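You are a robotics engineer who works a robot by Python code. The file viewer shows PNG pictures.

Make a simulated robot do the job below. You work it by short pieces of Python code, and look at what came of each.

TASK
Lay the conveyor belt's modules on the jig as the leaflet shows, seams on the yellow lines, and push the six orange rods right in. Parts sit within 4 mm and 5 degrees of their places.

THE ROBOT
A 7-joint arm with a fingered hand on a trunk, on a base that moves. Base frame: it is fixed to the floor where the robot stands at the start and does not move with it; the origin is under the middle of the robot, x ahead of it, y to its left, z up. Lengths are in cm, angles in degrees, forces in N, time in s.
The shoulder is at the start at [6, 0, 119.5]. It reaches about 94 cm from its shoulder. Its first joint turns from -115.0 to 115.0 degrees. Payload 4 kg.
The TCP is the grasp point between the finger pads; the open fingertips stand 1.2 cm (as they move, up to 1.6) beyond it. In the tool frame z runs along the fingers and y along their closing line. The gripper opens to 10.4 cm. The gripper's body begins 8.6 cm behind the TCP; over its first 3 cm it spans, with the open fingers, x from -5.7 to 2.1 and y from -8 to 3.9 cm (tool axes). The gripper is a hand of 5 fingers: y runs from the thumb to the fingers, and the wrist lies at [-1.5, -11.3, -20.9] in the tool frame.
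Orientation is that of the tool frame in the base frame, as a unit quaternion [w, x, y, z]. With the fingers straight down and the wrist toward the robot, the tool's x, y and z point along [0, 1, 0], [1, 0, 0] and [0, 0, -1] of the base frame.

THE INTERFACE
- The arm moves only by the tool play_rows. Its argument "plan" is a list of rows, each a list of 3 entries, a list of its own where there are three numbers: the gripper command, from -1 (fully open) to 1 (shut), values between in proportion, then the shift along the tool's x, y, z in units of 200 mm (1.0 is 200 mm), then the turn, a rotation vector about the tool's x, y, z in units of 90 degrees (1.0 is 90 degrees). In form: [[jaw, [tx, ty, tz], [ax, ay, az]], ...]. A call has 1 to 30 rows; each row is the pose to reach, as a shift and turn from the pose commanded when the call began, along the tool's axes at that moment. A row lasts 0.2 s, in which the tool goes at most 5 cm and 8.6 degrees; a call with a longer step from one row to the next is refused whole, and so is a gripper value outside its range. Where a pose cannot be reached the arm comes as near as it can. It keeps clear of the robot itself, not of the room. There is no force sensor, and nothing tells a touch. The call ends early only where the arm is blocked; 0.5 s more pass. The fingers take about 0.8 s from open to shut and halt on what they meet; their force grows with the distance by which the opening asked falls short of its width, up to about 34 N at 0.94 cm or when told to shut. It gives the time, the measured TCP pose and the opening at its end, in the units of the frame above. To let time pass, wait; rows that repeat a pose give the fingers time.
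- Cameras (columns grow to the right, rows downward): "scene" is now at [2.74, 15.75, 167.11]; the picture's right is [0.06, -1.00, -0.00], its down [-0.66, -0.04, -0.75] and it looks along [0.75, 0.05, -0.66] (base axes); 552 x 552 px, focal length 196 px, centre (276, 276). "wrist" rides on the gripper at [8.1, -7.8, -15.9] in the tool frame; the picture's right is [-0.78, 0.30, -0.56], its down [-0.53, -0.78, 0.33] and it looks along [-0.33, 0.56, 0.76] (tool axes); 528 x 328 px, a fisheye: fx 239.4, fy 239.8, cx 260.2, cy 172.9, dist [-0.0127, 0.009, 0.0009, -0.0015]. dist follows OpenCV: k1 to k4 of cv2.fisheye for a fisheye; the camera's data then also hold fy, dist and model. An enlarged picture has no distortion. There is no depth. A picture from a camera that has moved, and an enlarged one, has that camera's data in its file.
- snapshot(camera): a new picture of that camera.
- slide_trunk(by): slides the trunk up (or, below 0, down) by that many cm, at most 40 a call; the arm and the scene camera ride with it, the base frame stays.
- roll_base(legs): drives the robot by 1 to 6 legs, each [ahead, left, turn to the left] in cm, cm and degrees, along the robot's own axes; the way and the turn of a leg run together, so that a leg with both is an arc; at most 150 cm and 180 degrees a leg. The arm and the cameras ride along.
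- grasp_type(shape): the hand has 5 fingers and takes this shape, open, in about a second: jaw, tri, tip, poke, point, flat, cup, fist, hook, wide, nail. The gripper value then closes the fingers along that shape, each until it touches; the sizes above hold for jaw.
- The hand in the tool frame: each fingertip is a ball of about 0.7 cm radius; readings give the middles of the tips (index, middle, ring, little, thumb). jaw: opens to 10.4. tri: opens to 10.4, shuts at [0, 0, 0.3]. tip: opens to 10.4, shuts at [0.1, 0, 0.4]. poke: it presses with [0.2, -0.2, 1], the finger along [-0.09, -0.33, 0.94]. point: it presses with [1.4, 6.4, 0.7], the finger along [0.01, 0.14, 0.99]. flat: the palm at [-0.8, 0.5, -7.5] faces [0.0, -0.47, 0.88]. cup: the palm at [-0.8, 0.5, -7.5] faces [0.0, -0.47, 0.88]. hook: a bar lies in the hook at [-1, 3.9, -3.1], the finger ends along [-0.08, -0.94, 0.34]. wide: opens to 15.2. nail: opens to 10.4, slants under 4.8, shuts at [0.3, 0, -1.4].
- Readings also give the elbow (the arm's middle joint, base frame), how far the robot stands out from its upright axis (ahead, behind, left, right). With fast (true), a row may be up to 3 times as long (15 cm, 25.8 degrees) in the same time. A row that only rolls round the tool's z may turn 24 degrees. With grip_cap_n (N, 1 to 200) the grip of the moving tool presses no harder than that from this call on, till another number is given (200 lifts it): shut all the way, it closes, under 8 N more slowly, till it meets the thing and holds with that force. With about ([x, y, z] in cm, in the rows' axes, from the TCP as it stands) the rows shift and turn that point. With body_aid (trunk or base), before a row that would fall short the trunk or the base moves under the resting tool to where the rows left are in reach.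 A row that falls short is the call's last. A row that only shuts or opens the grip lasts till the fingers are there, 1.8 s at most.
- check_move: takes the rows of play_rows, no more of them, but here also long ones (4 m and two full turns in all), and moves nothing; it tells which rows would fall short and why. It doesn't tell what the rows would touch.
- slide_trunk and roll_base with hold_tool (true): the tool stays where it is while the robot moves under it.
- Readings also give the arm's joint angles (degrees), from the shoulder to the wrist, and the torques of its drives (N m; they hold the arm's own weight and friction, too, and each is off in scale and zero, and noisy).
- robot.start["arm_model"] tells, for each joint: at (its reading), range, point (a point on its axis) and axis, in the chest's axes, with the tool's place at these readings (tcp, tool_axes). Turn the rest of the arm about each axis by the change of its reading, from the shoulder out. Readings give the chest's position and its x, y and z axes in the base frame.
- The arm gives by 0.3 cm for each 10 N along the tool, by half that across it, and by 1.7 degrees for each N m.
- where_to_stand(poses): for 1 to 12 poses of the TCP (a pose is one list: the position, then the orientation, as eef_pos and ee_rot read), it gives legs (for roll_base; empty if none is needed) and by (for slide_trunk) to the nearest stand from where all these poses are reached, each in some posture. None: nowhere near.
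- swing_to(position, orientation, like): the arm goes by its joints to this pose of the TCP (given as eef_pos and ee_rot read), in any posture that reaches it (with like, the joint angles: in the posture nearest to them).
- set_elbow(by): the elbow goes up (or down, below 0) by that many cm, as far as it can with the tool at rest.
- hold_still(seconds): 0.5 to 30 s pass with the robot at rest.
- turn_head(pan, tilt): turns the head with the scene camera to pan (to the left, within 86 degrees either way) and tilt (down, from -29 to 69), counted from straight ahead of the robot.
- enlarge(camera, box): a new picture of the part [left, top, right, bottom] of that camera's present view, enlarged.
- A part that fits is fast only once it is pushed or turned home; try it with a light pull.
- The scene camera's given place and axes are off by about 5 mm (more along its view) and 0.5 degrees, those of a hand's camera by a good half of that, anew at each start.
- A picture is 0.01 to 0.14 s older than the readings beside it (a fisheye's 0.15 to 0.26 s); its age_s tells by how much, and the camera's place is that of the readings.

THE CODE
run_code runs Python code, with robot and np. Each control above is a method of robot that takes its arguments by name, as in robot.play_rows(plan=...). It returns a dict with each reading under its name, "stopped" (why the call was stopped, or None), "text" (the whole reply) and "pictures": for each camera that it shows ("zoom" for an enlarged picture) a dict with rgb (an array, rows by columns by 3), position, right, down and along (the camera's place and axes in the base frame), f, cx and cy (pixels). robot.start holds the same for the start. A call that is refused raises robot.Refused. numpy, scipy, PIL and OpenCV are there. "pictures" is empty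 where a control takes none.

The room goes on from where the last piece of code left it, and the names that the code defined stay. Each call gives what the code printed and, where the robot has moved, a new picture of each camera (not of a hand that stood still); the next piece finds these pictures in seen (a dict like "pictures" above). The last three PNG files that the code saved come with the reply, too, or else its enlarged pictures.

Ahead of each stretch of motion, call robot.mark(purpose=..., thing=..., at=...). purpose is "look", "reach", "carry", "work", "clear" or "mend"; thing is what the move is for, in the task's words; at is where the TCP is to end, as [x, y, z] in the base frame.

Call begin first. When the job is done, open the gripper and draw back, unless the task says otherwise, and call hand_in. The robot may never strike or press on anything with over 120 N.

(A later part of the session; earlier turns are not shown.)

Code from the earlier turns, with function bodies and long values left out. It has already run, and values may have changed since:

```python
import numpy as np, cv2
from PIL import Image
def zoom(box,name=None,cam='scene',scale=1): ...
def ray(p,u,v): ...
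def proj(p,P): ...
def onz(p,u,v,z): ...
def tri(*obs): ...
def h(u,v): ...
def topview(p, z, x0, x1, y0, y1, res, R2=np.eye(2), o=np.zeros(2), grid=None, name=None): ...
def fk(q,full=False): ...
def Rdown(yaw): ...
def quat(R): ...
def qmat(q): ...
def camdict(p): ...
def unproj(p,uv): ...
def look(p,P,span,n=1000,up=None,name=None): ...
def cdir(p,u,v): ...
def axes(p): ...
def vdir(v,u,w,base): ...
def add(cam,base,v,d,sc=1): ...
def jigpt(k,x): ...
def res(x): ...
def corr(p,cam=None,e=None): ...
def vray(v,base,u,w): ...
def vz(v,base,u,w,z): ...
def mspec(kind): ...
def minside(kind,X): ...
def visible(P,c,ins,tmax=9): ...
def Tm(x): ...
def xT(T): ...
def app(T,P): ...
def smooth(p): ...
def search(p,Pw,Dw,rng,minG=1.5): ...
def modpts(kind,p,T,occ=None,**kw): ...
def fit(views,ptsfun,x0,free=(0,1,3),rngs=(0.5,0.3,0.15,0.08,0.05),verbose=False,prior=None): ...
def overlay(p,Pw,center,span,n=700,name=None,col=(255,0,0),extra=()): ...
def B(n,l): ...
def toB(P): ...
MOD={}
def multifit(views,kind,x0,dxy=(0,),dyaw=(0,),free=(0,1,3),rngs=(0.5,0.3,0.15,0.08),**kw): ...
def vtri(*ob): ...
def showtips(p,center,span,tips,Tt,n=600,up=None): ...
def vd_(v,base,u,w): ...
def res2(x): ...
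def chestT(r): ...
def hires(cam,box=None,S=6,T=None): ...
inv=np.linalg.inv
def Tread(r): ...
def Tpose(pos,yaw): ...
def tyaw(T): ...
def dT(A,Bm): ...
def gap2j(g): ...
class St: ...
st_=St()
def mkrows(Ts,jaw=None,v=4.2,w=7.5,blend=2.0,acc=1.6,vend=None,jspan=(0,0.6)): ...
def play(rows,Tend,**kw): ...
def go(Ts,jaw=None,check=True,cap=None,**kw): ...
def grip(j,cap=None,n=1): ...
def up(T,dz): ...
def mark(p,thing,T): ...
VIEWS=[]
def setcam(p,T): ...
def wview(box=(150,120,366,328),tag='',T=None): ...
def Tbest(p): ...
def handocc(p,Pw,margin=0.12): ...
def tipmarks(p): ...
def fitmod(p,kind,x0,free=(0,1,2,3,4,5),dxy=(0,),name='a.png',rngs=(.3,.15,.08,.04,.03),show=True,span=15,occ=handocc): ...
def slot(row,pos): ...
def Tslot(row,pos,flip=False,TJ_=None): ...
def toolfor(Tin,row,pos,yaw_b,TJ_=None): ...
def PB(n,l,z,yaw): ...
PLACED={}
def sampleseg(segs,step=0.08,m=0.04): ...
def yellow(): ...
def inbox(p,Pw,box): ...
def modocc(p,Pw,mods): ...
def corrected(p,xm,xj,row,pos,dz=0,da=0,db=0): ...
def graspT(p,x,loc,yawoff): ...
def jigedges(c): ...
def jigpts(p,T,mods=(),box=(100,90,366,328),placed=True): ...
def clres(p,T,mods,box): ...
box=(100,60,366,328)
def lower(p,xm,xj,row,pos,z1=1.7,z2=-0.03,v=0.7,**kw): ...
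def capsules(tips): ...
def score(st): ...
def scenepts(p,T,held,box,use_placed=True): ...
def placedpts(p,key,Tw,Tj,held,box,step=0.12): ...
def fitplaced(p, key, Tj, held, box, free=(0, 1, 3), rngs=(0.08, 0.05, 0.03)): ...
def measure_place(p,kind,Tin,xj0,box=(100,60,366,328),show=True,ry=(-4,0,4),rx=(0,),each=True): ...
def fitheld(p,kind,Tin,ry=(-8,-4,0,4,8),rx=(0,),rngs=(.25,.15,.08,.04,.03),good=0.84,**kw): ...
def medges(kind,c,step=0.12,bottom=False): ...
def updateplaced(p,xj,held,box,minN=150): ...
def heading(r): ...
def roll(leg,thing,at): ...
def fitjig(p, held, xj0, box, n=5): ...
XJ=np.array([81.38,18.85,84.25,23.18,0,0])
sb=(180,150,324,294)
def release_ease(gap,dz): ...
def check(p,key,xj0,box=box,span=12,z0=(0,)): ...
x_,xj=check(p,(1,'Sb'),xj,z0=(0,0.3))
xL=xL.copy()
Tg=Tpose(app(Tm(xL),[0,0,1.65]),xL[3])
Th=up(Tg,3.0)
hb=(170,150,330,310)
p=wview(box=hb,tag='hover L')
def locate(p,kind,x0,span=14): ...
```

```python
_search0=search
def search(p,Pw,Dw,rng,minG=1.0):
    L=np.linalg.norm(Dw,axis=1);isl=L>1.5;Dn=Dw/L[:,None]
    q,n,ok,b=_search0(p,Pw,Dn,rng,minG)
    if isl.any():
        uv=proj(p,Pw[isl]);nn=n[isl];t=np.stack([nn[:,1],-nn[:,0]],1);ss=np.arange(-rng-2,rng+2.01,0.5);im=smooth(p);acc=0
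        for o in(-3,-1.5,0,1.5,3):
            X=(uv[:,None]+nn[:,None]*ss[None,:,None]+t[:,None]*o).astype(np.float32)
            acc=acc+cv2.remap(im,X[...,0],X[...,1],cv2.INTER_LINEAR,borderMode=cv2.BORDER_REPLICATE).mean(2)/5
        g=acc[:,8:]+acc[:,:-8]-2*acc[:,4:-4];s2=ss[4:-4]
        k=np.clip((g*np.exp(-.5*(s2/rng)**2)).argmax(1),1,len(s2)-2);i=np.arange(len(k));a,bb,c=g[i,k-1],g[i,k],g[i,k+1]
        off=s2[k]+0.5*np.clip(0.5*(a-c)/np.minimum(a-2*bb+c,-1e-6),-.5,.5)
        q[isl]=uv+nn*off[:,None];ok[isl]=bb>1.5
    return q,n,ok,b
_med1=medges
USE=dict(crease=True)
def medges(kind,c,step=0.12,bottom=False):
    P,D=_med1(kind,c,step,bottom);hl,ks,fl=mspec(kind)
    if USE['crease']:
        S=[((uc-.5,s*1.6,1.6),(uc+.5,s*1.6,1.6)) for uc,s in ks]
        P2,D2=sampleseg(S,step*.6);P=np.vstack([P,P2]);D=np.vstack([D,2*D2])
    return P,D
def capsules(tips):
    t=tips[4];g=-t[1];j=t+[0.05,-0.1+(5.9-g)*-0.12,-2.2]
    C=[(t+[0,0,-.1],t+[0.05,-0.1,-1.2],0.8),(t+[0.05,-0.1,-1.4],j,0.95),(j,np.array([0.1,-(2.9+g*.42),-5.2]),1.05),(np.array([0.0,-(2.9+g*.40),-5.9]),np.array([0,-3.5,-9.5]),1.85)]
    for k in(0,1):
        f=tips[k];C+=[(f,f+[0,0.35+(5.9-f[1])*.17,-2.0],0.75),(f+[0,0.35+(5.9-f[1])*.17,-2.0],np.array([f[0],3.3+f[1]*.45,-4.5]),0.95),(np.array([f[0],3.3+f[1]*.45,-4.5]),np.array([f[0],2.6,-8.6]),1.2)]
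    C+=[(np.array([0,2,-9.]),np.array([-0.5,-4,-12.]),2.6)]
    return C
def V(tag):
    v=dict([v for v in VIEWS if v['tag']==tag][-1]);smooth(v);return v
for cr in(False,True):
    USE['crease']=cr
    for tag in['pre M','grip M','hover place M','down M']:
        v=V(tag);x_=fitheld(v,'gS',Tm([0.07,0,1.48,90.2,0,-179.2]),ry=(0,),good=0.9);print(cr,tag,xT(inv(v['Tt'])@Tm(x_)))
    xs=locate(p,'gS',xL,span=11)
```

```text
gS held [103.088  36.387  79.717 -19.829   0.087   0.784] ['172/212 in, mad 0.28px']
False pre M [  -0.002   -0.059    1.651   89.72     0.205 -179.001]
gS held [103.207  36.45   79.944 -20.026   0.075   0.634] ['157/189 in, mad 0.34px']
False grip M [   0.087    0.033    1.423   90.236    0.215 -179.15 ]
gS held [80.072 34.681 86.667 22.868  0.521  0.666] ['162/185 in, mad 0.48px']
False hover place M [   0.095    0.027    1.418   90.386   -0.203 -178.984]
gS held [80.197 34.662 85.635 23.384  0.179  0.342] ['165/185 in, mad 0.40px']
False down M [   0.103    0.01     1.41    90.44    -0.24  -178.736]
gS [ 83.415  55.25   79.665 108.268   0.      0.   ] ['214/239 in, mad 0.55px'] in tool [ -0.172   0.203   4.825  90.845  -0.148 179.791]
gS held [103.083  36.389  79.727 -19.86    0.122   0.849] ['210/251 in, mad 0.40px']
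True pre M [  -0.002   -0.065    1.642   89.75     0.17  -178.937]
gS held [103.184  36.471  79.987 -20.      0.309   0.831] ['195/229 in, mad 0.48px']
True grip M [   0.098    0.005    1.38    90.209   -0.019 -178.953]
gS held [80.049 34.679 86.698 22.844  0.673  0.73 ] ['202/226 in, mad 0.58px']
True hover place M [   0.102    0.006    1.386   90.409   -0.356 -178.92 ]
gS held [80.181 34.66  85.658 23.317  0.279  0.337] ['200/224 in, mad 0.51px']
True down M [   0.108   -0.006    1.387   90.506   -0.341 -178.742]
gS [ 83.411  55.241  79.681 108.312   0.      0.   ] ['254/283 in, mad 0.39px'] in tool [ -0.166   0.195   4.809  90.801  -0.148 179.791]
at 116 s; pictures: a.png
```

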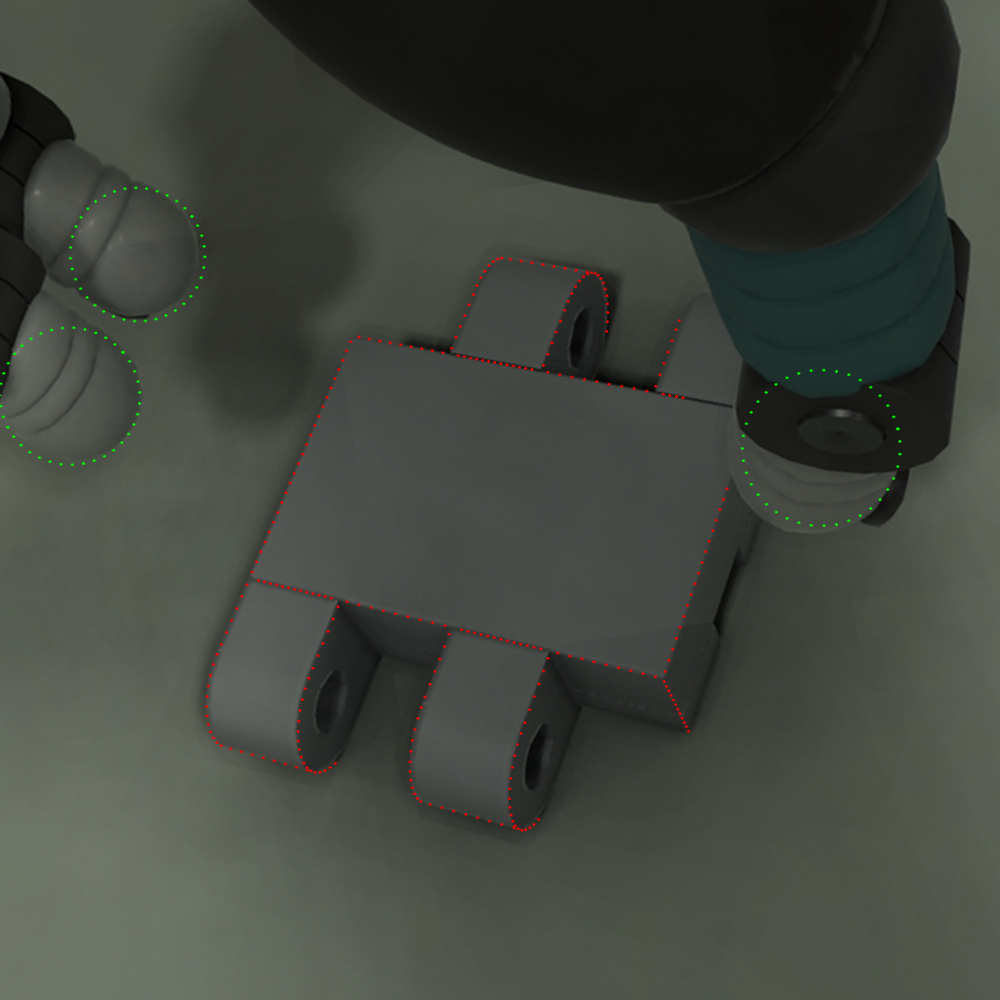

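```python
a=V('pre M')['rgb'];b=V('grip M')['rgb']
sl_=(slice(960,1560),slice(1230,1730))
ga=np.clip(a[sl_].mean(2)*3,0,255);gb=np.clip(b[sl_].mean(2)*3,0,255)
im=np.stack([ga,gb,gb],-1).astype(np.uint8)
Image.fromarray(im).resize((1000,1200),Image.BICUBIC).save('a.png')
```

```text
at 116 s; pictures: a.png
```

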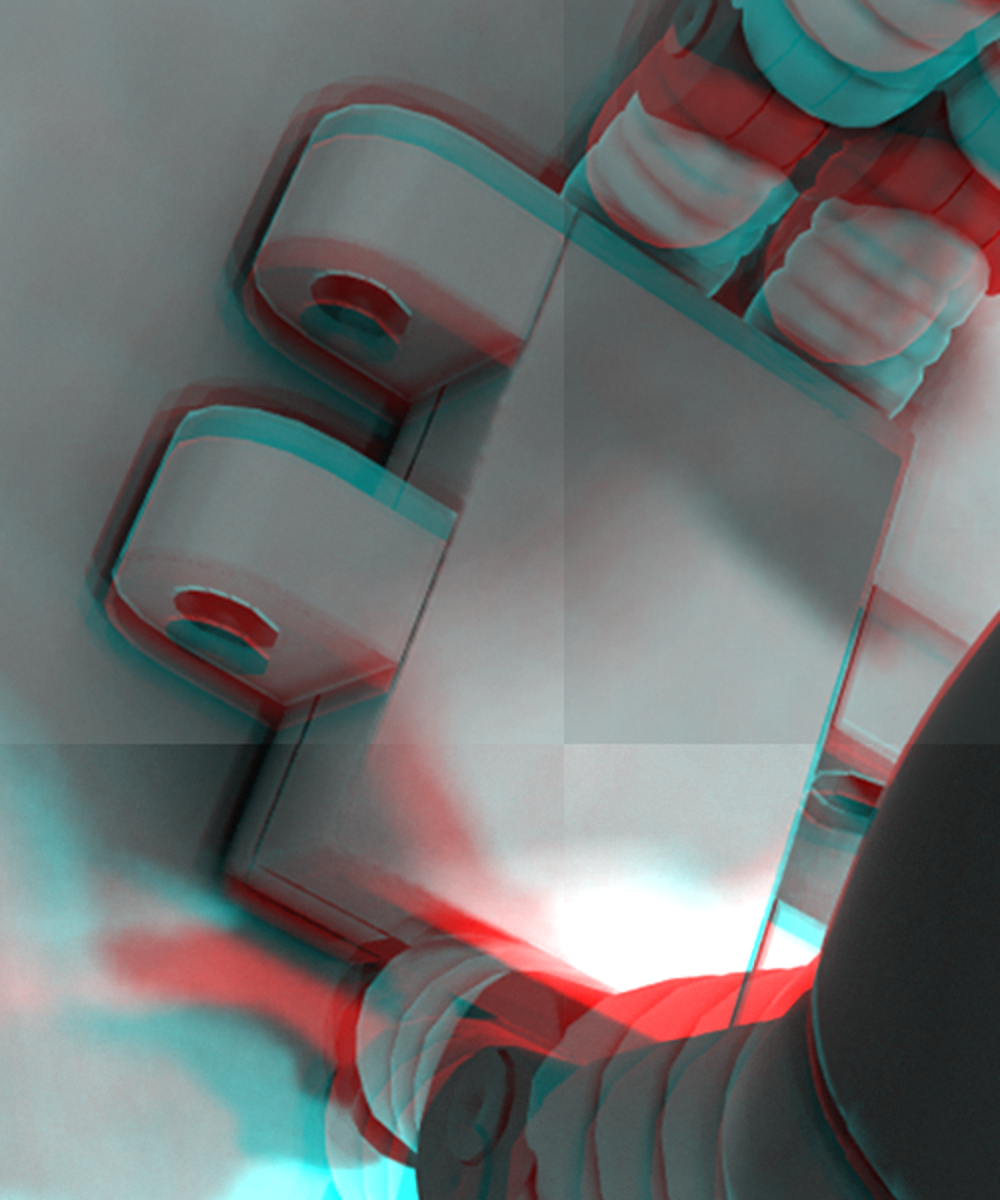

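```python
sl_=(slice(900,1764),slice(1080,1944))
ga=np.clip(a[sl_].mean(2)*2.5,0,255);gb=np.clip(b[sl_].mean(2)*2.5,0,255)
im=np.stack([ga,gb,gb],-1).astype(np.uint8)
Image.fromarray(im).resize((1200,1200),Image.BICUBIC).save('a.png')
```

```text
at 116 s; pictures: a.png
```

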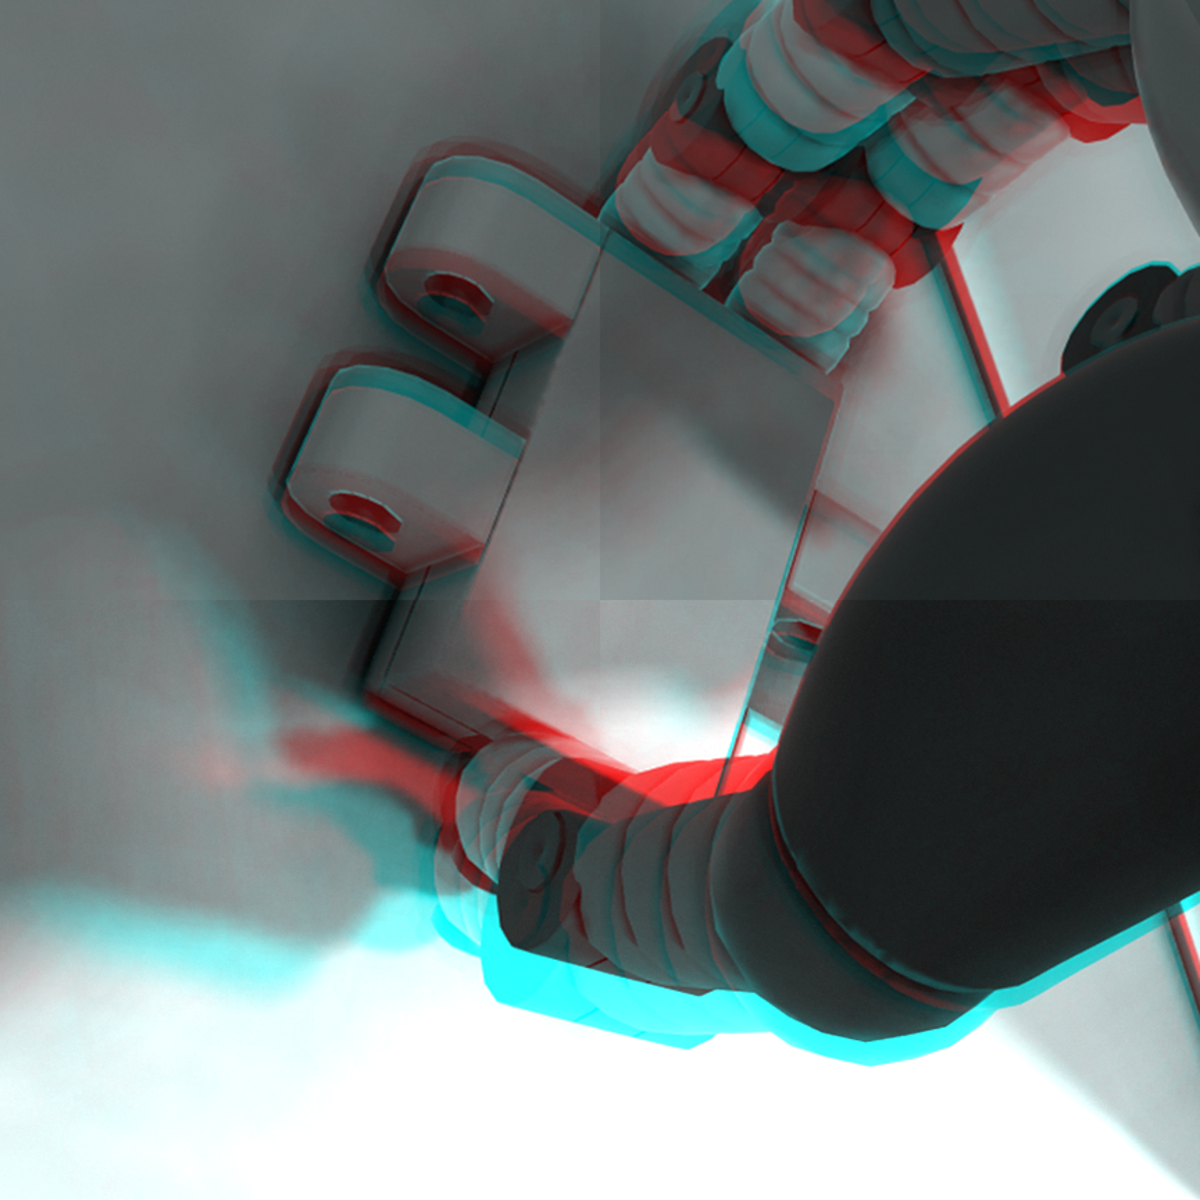

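```python
_mk0=mkrows
def mkrows(Ts,jaw=None,tail=True,**kw):
    rows=_mk0(Ts,jaw,**kw)
    if tail:
        last=np.r_[rows[-1][1],rows[-1][2]];prev=np.r_[rows[-2][1],rows[-2][2]] if len(rows)>1 else np.zeros(6);j=rows[-1][0]
        step=max(np.linalg.norm(last[:3]-prev[:3])*20,1e-6)
        fs=(0.25,0.04,0) if step>0.25 else (0.1,0)
        rows=rows[:-1]+[[j,[float(a) for a in x[:3]],[float(a) for a in x[3:]]] for x in [last+(prev-last)*f for f in fs]]
    return rows
xs[2]=79.92
Tg,Tin=graspT(p,xs,[0,0,1.62],0);print(dT(st_.T,Tg))
go(Tg,v=1.6,jaw=gap2j(5.8),jspan=(0,1),tail=False)
r=grip(1,cap=9)
p=wview(box=sb,tag='grip L')
xs=fitheld(p,'gS',Tm([0,0,1.6,90,0,-179.5]),ry=(0,));Tin=inv(p['Tt'])@Tm(xs);print('in tool',xT(Tin),p['tips'])
overlay(p,app(Tm(xs),modpts('gS',p,Tm(xs),occ=handocc)[0]),xs[:3]+[0,0,1.5],12,800,'a.png',extra=[(tipmarks(p),(0,255,0))]);
```

```text
[ 0.072  0.245 -2.95   0.     0.    -0.635]
rows 3 t 117.4 stopped None read-cmd [-0.09  0.    0.09  0.08  0.24  0.38] gap 5.82 q [7.5, 100.6, 77.4, 39.1, -51.2, 55.0, -68.5]
rows 1 t 118.7 stopped None read-cmd [-0.07 -0.01  0.05 -0.04  0.23  0.38] gap 4.45 q [7.5, 100.6, 77.4, 39.0, -51.2, 54.9, -68.5]
tips [[0.82, 2.85, 0.38], [-0.86, 2.89, 0.4], [-2.52, -0.69, -5.78], [-3.67, -0.78, -6.52], [-0.05, -3.01, 0.29]]
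gS held [ 83.341  55.221  79.952 108.333   0.622   0.285] ['183/221 in, mad 0.46px']
in tool [   0.098   -0.02     1.674   90.199   -0.658 -179.941] [[ 0.82  2.85  0.38]
 [-0.86  2.89  0.4 ]
 [-2.52 -0.69 -5.78]
 [-3.67 -0.78 -6.52]
 [-0.05 -3.01  0.29]]
at 119 s; pictures: scene, wrist, a.png
```

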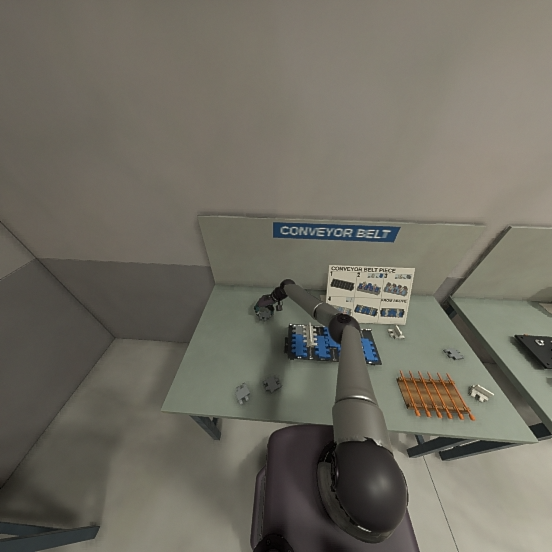

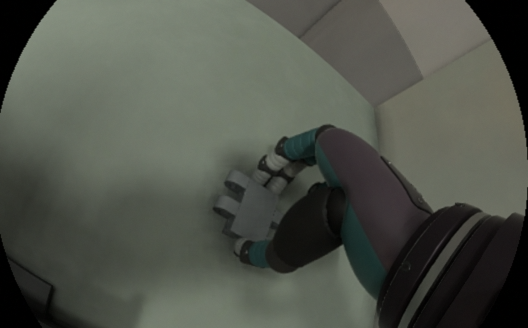

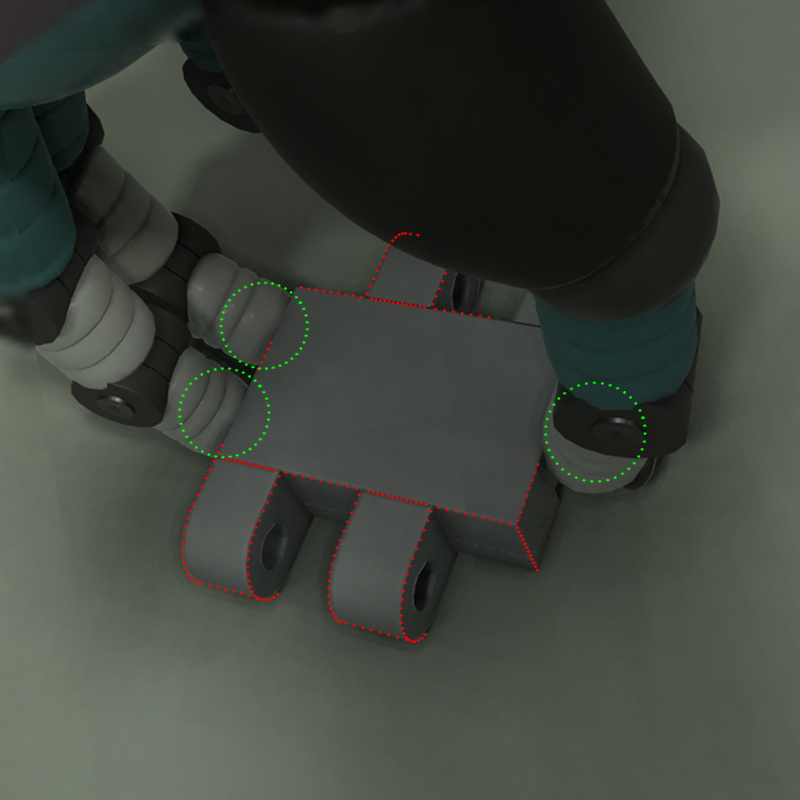

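```python
Tp=toolfor(Tin,3,'Sb',0,Tm(XJ));Th=up(Tp,2.3)
mark('carry','short grey module',up(Tp,1.0))
r=go([up(st_.T,7),PB(91,3,94,40),up(Th,5.5),Th],blend=2.5)
p=wview(box=box,tag='hover place L')
XJ[2]=84.42
xm,xj=measure_place(p,'gS',Tin,XJ,box=box,ry=(-3,0,3));print(p['tips'])
```

```text
rows 19 t 123.0 stopped None read-cmd [-0.09 -0.09 -0.02 -0.01  0.09  0.45] gap 4.37 q [-6.5, 50.8, -15.1, 109.4, -32.7, -20.7, 35.7]
gS held [83.988 25.355 86.516 24.041 -0.367 -0.113] ['205/222 in, mad 0.53px']
jig [81.457 18.935 84.43  23.194  0.02   0.17 ] ['932/1141 in, mad 0.66px']
module in jig [ 4.854  4.911  2.073  0.849 -0.385 -0.283] in tool [  0.073  -0.003   1.696  89.786  -0.204 179.927]
   (4, 'Lb') [-0.03 -0.07  0.    0.05] ['164/196 in, mad 0.51px']
   (5, 'Lf') [-0.09 -0.07  0.    0.12] ['171/174 in, mad 0.35px']
   (3, 'Lf') [-0.04  0.01  0.    0.28] ['349/381 in, mad 0.66px']
   (6, 'Lb') [-0.03 -0.04  0.    0.03] ['135/137 in, mad 0.48px']
   (1, 'Lf') [-0.05  0.03  0.    0.07] ['266/293 in, mad 0.43px']
   (2, 'Lb') [-0.05  0.04  0.   -0.01] ['630/748 in, mad 0.65px']
   (1, 'Sb') [ 0.02 -0.04  0.   -0.16] ['305/321 in, mad 0.54px']
[[ 0.95  2.95  0.39]
 [-0.86  2.89  0.4 ]
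 [-2.53 -0.5  -6.5 ]
 [-3.64 -0.48 -7.06]
 [ 0.03 -3.13  0.39]]
at 123 s; pictures: scene, wrist, a.png
```

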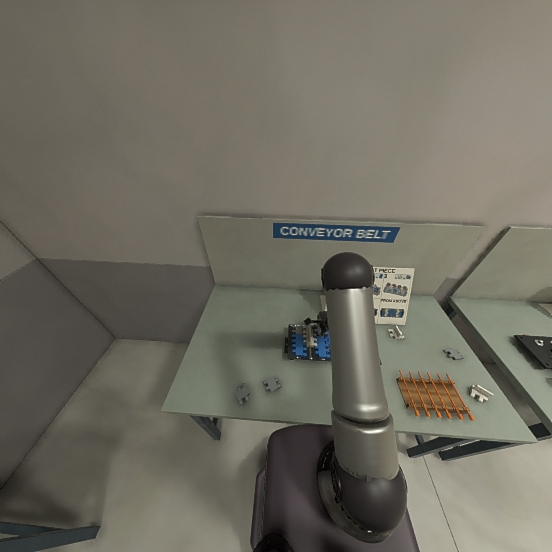

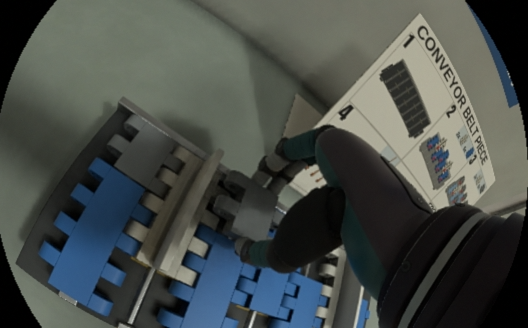

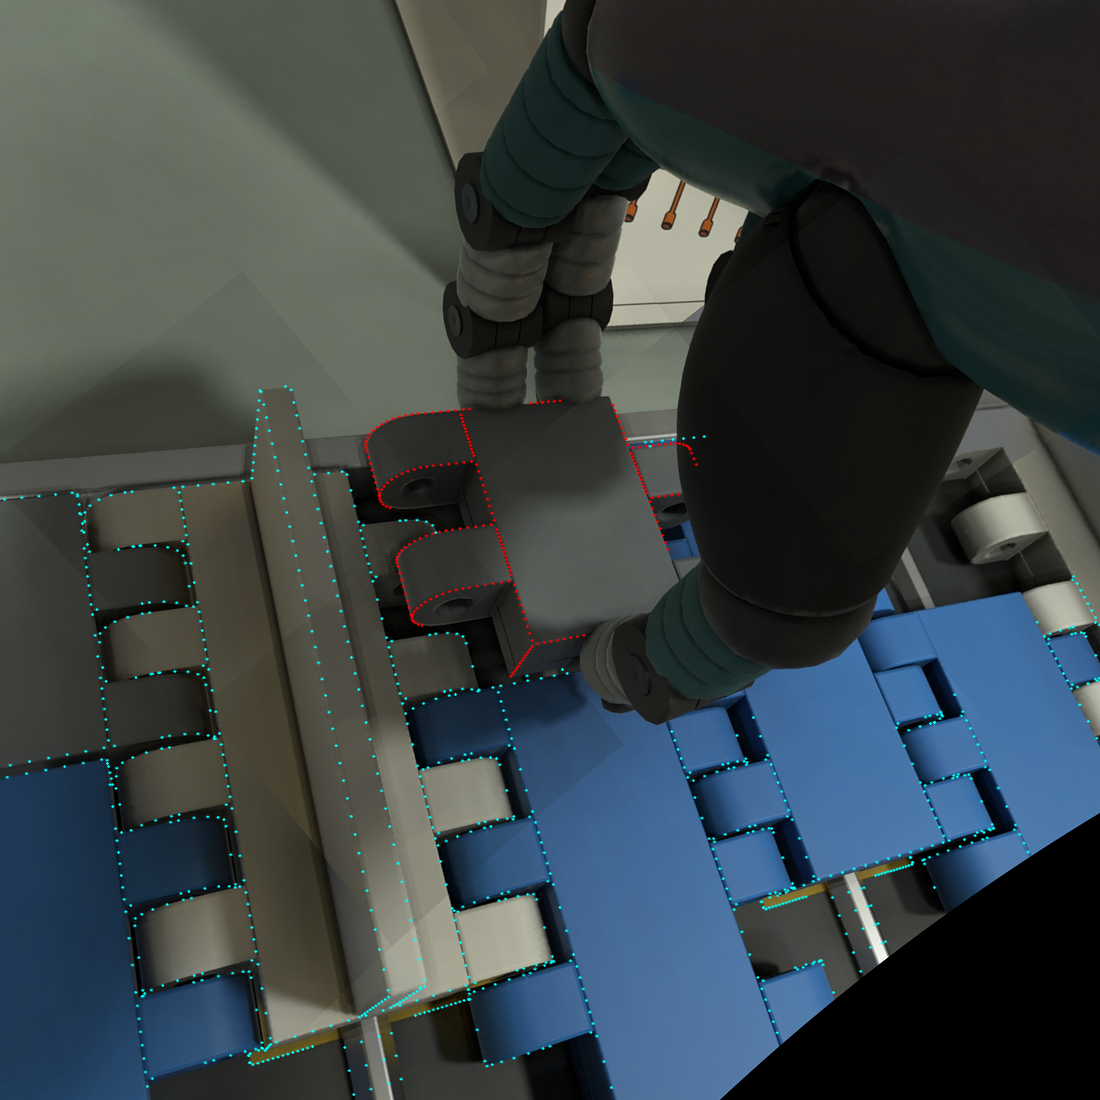

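```python
updateplaced(p,xj,[('gS',Tm(xm))],box)
Tin=lower(p,xm,xj,3,'Sb',z1=1.8,z2=1.05,da=-0.035,db=0.0,v=0.4)
p=wview(box=box,tag='down L')
xm,xj=measure_place(p,'gS',Tin,xj,box=box,ry=(0,),each=False)
```

```text
corr [ 0.081  0.124 -1.023  0.109  0.468 -0.846]
rows 5 t 124.4 stopped None read-cmd [-0.02 -0.01  0.05 -0.05  0.54  0.31] gap 4.33 q [-7.4, 52.6, -16.0, 108.3, -33.2, -20.7, 38.4]
gS held [84.037 25.585 85.525 21.878  0.293  1.597] ['210/224 in, mad 0.42px']
jig [81.453 18.914 84.444 23.23   0.241  0.212] ['955/1098 in, mad 0.60px']
module in jig [ 5.002  5.116  1.083 -1.353  0.047  1.391] in tool [   0.15    -0.014    1.702   90.966   -0.033 -178.78 ]
at 124 s; pictures: scene, wrist, a.png
```

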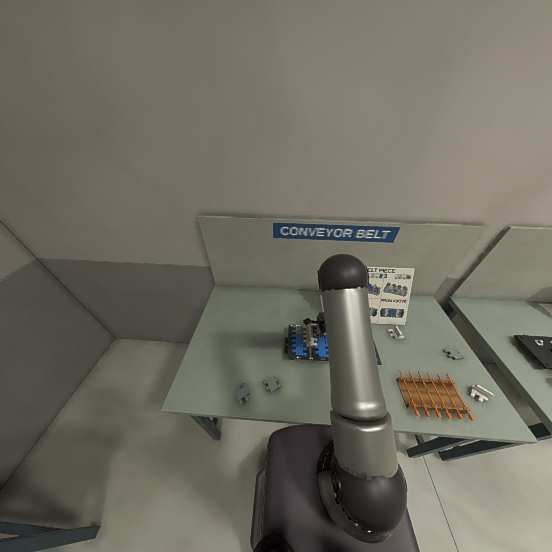

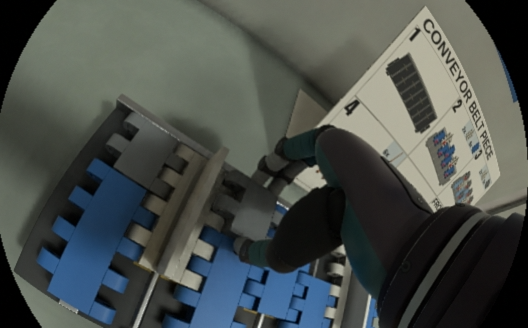

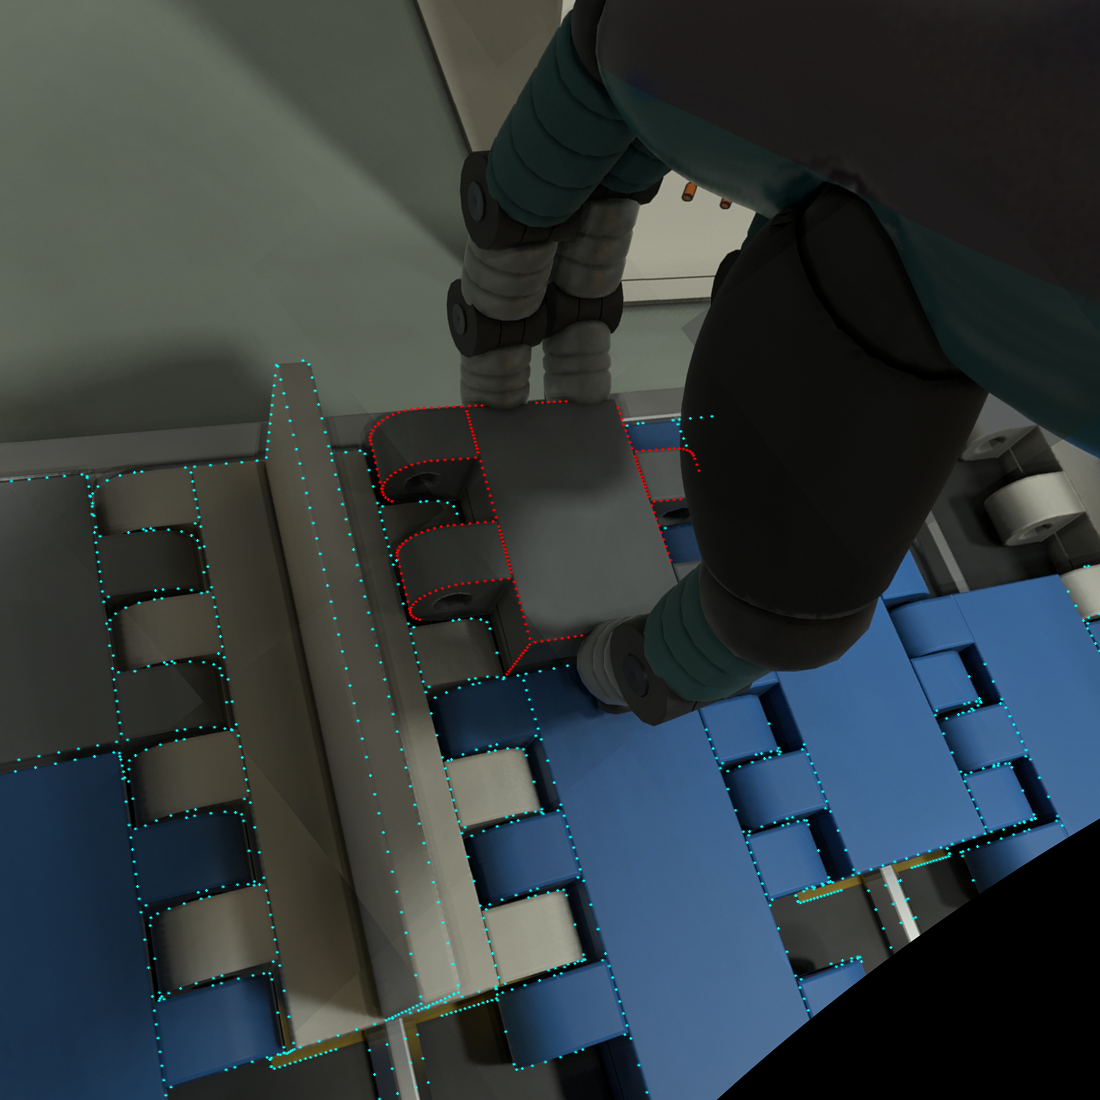

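```python
mark('clear','short grey module',up(st_.T,4))
r=grip(gap2j(5.7))
p=wview(box=box,tag='rel L')
PLACED[(3,'Sb')]=('gS',Tm([5.0,5.0,0,0]))
x_,xj=check(p,(3,'Sb'),xj,z0=(0,0.3))
```

```text
rows 1 t 125.9 stopped None read-cmd [-0.03 -0.01 -0.   -0.05  0.54  0.31] gap 5.85 q [-7.4, 52.6, -16.0, 108.3, -33.2, -20.6, 38.4]
tips [[0.86, 3.61, 0.38], [-0.92, 3.62, 0.41], [-2.46, -0.6, -5.71], [-3.67, -0.89, -6.2], [-0.01, -3.74, 0.26]]
jig [81.456 18.92  84.46  23.242  0.256  0.226] ['871/1103 in, mad 0.62px']
(3, 'Sb') [-0.028  0.113  0.14   0.115 -1.026  1.78 ] ['165/208 in, mad 0.44px']
at 126 s; pictures: scene, wrist, a.png
```

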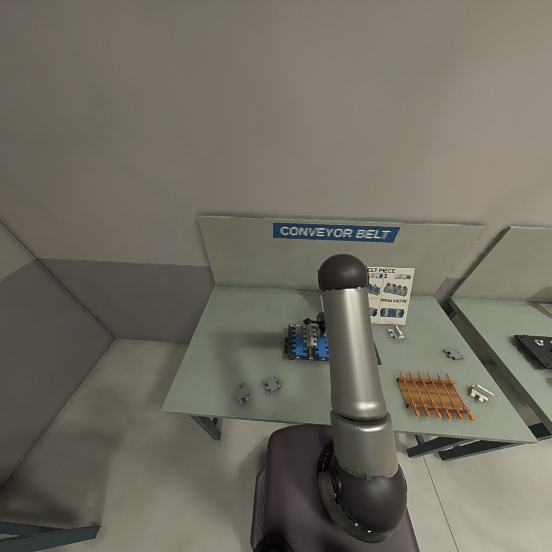

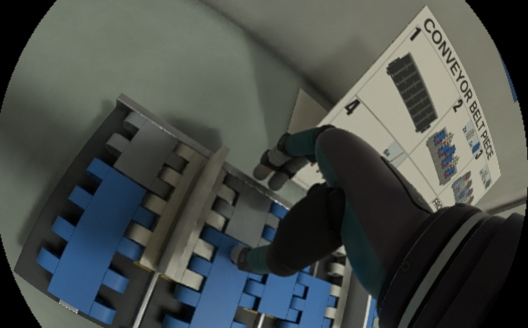

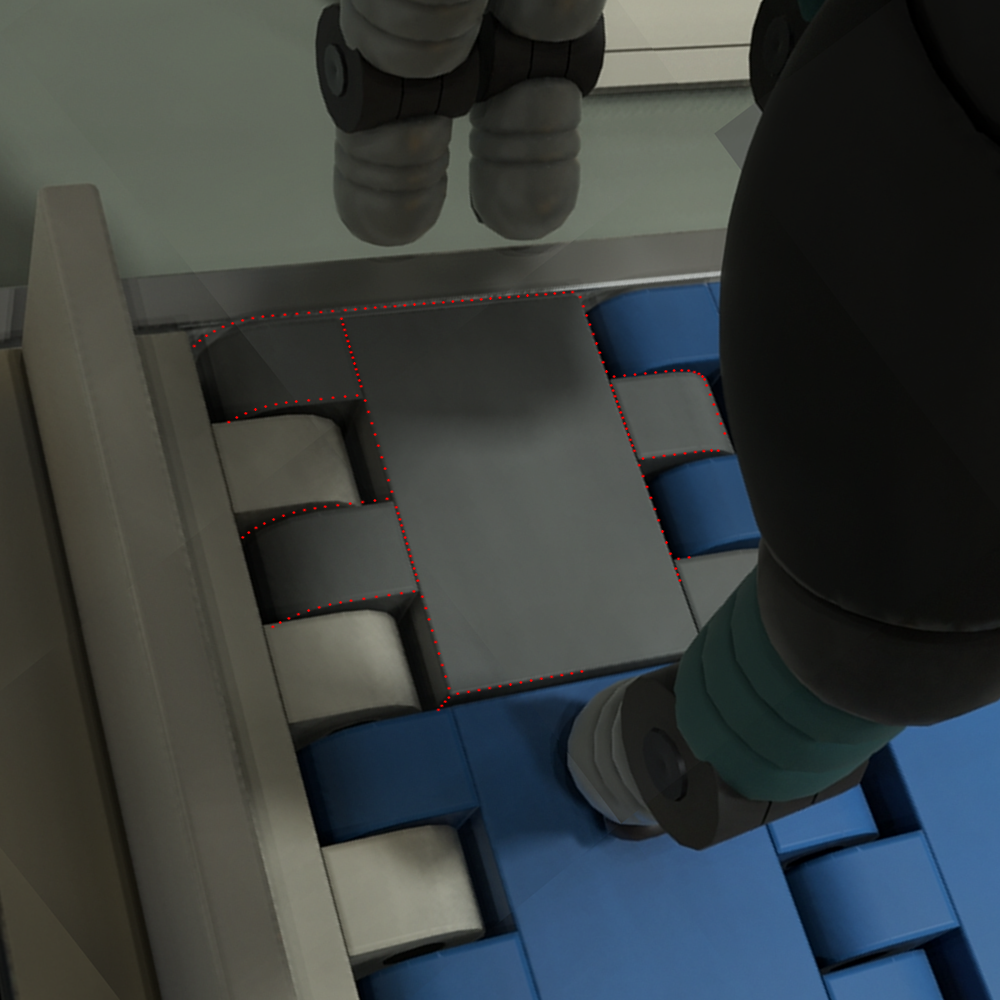

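```python
updateplaced(p,xj,[],box)
keep=PLACED[(3,'Sb')]
for z in(0,0.07,0.15,0.25):
    PLACED[(3,'Sb')]=('gS',Tm([5.0,5.0+z*.4,z,0]))
    x_,s_=fitplaced(p,(3,'Sb'),Tm(xj),[],box,free=(0,1,3),rngs=(.1,.06,.04,.03));print(z,x_,s_)
    x_,s_=fitplaced(p,(3,'Sb'),Tm(xj),[],box,free=(0,1,3,4,5),rngs=(.1,.06,.04,.03));print('   ',x_,s_)
PLACED[(3,'Sb')]=keep
x_,s_=fitplaced(p,(1,'Sb'),Tm(xj),[],box,free=range(6),rngs=(.1,.06,.04,.03));print('row1',x_,s_)
vv=look(p,app(Tm(xj),[4,5.5,1.6]),9,1100);Image.fromarray(np.clip(vv['rgb']*1.7,0,255).astype(np.uint8)).save('a.png')
```

```text
0 [ 4.977  4.998  0.    -0.283  0.     0.   ] ['193/202 in, mad 0.58px']
    [ 5.057  5.017  0.     0.472 -1.82   0.664] ['175/207 in, mad 0.42px']
0.07 [ 4.956  5.021  0.07  -0.272  0.     0.   ] ['156/203 in, mad 0.59px']
    [ 4.991  5.064  0.07   0.103 -0.899  1.201] ['165/206 in, mad 0.46px']
0.15 [ 4.925  5.049  0.15  -0.392  0.     0.   ] ['138/203 in, mad 0.78px']
    [ 4.965  5.118  0.15   0.116 -0.967  1.811] ['167/206 in, mad 0.41px']
0.25 [ 4.966  5.082  0.25  -0.265  0.     0.   ] ['139/208 in, mad 0.52px']
    [ 4.999  5.174  0.25   0.337 -1.102  2.275] ['156/212 in, mad 0.53px']
row1 [ 5.066 14.978 -0.057 -0.159 -0.756  0.024] ['302/317 in, mad 0.51px']
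at 126 s; pictures: a.png
```

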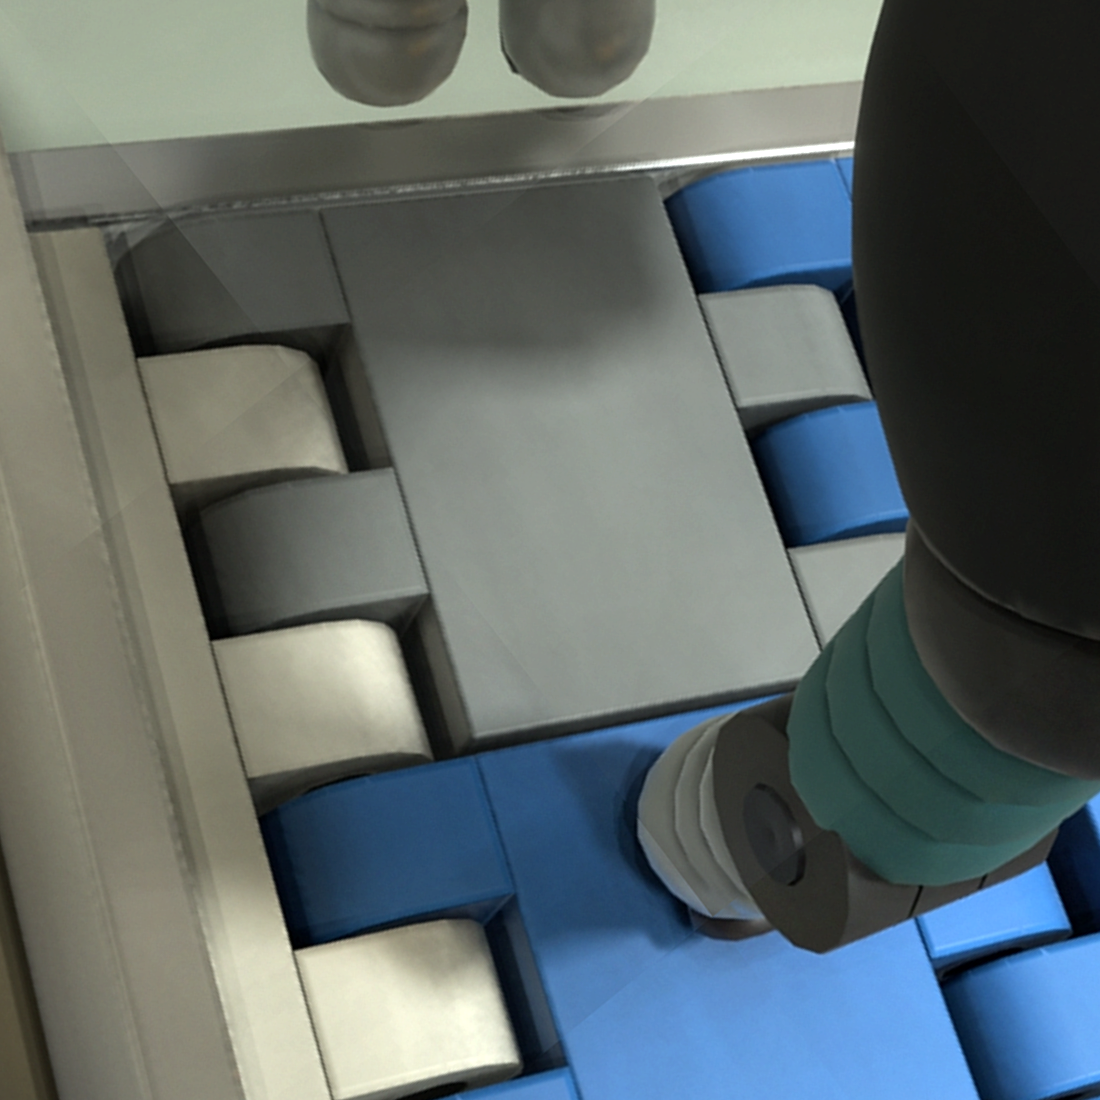

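```python
PLACED[(3,'Sb')]=('gS',Tm([4.977,5.0,0,-0.25]))
def check(p,key,xj0,box=box,span=12):
    keep=PLACED.pop(key);xj=fitjig(p,[(keep[0],Tm(xj0)@keep[1])],xj0,box);PLACED[key]=keep;out=[]
    d=app(inv(Tm(xj)),p['position'])-keep[1][:3,3];d/=d[2]
    for z in(0,0.1,0.2,0.4):
        x0=xT(keep[1]);x0[:3]+=d*z;PLACED[key]=(keep[0],Tm(x0))
        x_,s_=fitplaced(p,key,Tm(xj),[],box,free=(0,1,3),rngs=(.15,.1,.06,.04,.03));print(' z',z,(x_[:4]-np.r_[slot(*key),0]).round(2),s_);out.append((score(s_),x_))
    best=max(out,key=lambda t:t[0])[1];PLACED[key]=(keep[0],Tm(best))
    T=Tm(xj)@Tm(best);overlay(p,app(T,placedpts(p,key,T,Tm(xj),[],box)[0]),T[:3,3]+[0,0,1],span,900,'a.png')
    return best,xj
kind,xK=MOD['K'];xK=xK.copy();xK[2]=79.92;xK[:2]+=B(-0.3,0)
Tg=Tpose(app(Tm(xK),[0,0,1.62]),xK[3]);Th=up(Tg,3.0)
mark('reach','short grey module',Tg)
go([up(st_.T,5.5),PB(68,7,91.5,25),up(Th,2),Th],jaw=gap2j(6.2),blend=2.5,jspan=(0.25,0.7))
p=wview(box=hb,tag='hover K')
xs=locate(p,'gS',xK,span=12)
```

```text
rows 14 t 129.0 stopped None read-cmd [ 0.13 -0.12  0.19 -0.14  0.29  0.06] gap 6.02 q [-47.0, 54.4, -13.6, 137.3, -4.0, -47.3, 17.4]
gS [54.538 35.648 79.794 52.611  0.     0.   ] ['269/297 in, mad 0.53px'] in tool [  0.078   0.379   4.839  90.192   0.291 179.857]
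at 129 s; pictures: scene, wrist, a.png
```

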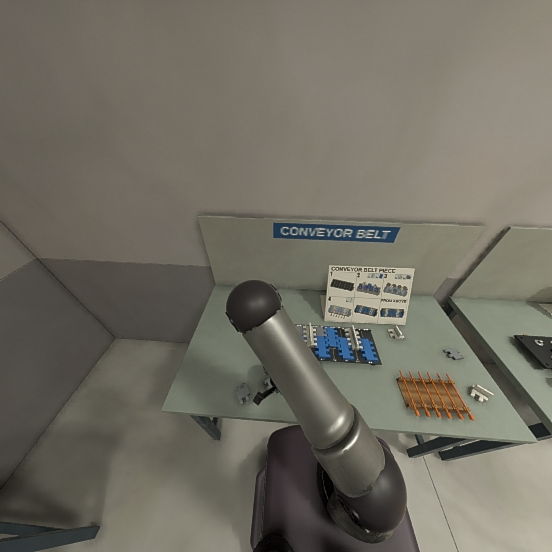

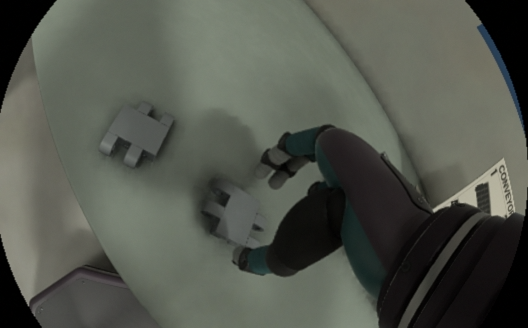

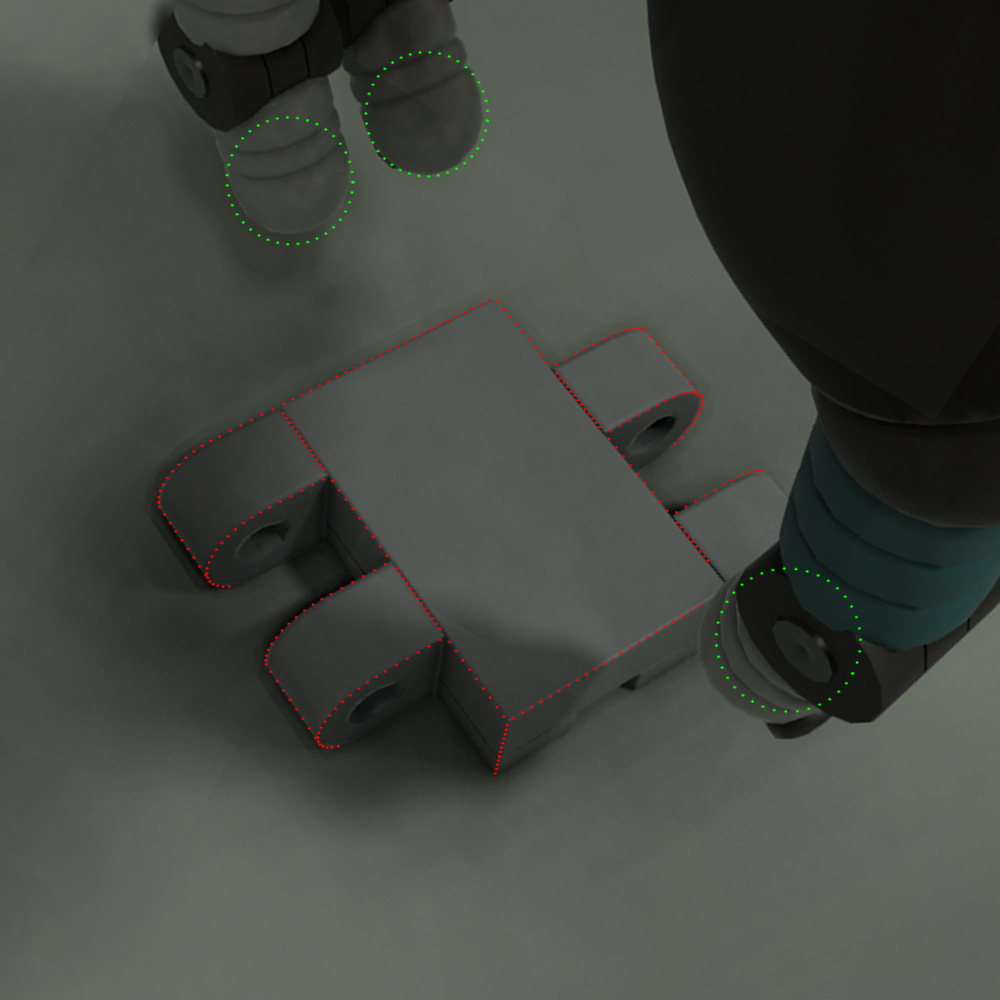

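```python
xs[2]=79.85
Tg,Tin=graspT(p,xs,[0,0,1.62],0);print(dT(st_.T,Tg))
go(Tg,v=1.6,jaw=gap2j(5.8),jspan=(0,1),tail=False)
r=grip(1,cap=9)
assert 4.1<r['finger_gap']<4.9
Tin=Tm([0.05,0,1.63,90,-0.3,180])
Tp=toolfor(Tin,5,'Sb',0,Tm(XJ));Th=up(Tp,2.35)
mark('carry','short grey module',up(Tp,1.0))
r=go([up(st_.T,8),PB(75,-8,93,12),up(Th,4.5),Th],blend=2.5)
p=wview(box=box,tag='hover place K')
xm,xj=measure_place(p,'gS',Tin,XJ,box=box,ry=(-3,0,3));print(p['tips'])
```

```text
[ 0.142  0.338 -3.165  0.     0.    -0.161]
rows 3 t 130.0 stopped None read-cmd [-0.2  -0.14  0.08 -0.22  0.44  0.12] gap 5.87 q [-46.6, 61.3, -12.3, 133.7, -2.2, -50.5, 17.4]
rows 1 t 131.6 stopped None read-cmd [-0.21 -0.14  0.06 -0.22  0.44  0.12] gap 4.46 q [-46.6, 61.4, -12.3, 133.7, -2.2, -50.5, 17.4]
tips [[0.81, 2.8, 0.46], [-0.92, 2.73, 0.46], [-2.56, -0.64, -6.18], [-3.64, -0.81, -6.76], [-0.02, -3.17, 0.3]]
rows 17 t 135.8 stopped None read-cmd [0.09 0.08 0.06 0.14 0.25 0.08] gap 0.01 q [6.2, 52.4, -16.9, 104.8, -56.4, -24.7, 49.4]
gS held [86.155 16.347 89.316 17.366 15.82  -6.684] ['93/173 in, mad 0.49px']
jig [81.443 18.989 84.612 23.199  0.213  0.168] ['924/1089 in, mad 0.61px']
module in jig [ 3.273 -4.27   4.728 -5.874 15.591 -6.834] in tool [  0.858  -1.642  -0.886  95.956 -15.925 173.073]
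   (4, 'Lb') [-0.04 -0.05  0.   -0.02] ['440/508 in, mad 0.61px']
   (7, 'Lf') [ 0.02 -0.05  0.   -0.02] ['203/228 in, mad 0.56px']
   (5, 'Lf') [-0.1  -0.06  0.    0.06] ['340/379 in, mad 0.74px']
   (3, 'Lf') [-0.04  0.02  0.    0.24] ['265/296 in, mad 0.56px']
   (6, 'Lb') [-0.04 -0.07  0.    0.08] ['234/262 in, mad 0.62px']
   (2, 'Lb') [-0.01  0.04  0.    0.08] ['153/169 in, mad 0.51px']
   (3, 'Sb') [-0.02  0.01  0.   -0.35] ['269/291 in, mad 0.47px']
[[ 0.91  0.1   0.36]
 [-0.82  0.18  0.28]
 [-2.5  -0.62 -6.34]
 [-3.55 -0.69 -6.94]
 [-0.11 -0.53  0.23]]
at 136 s; pictures: scene, wrist, a.png
```

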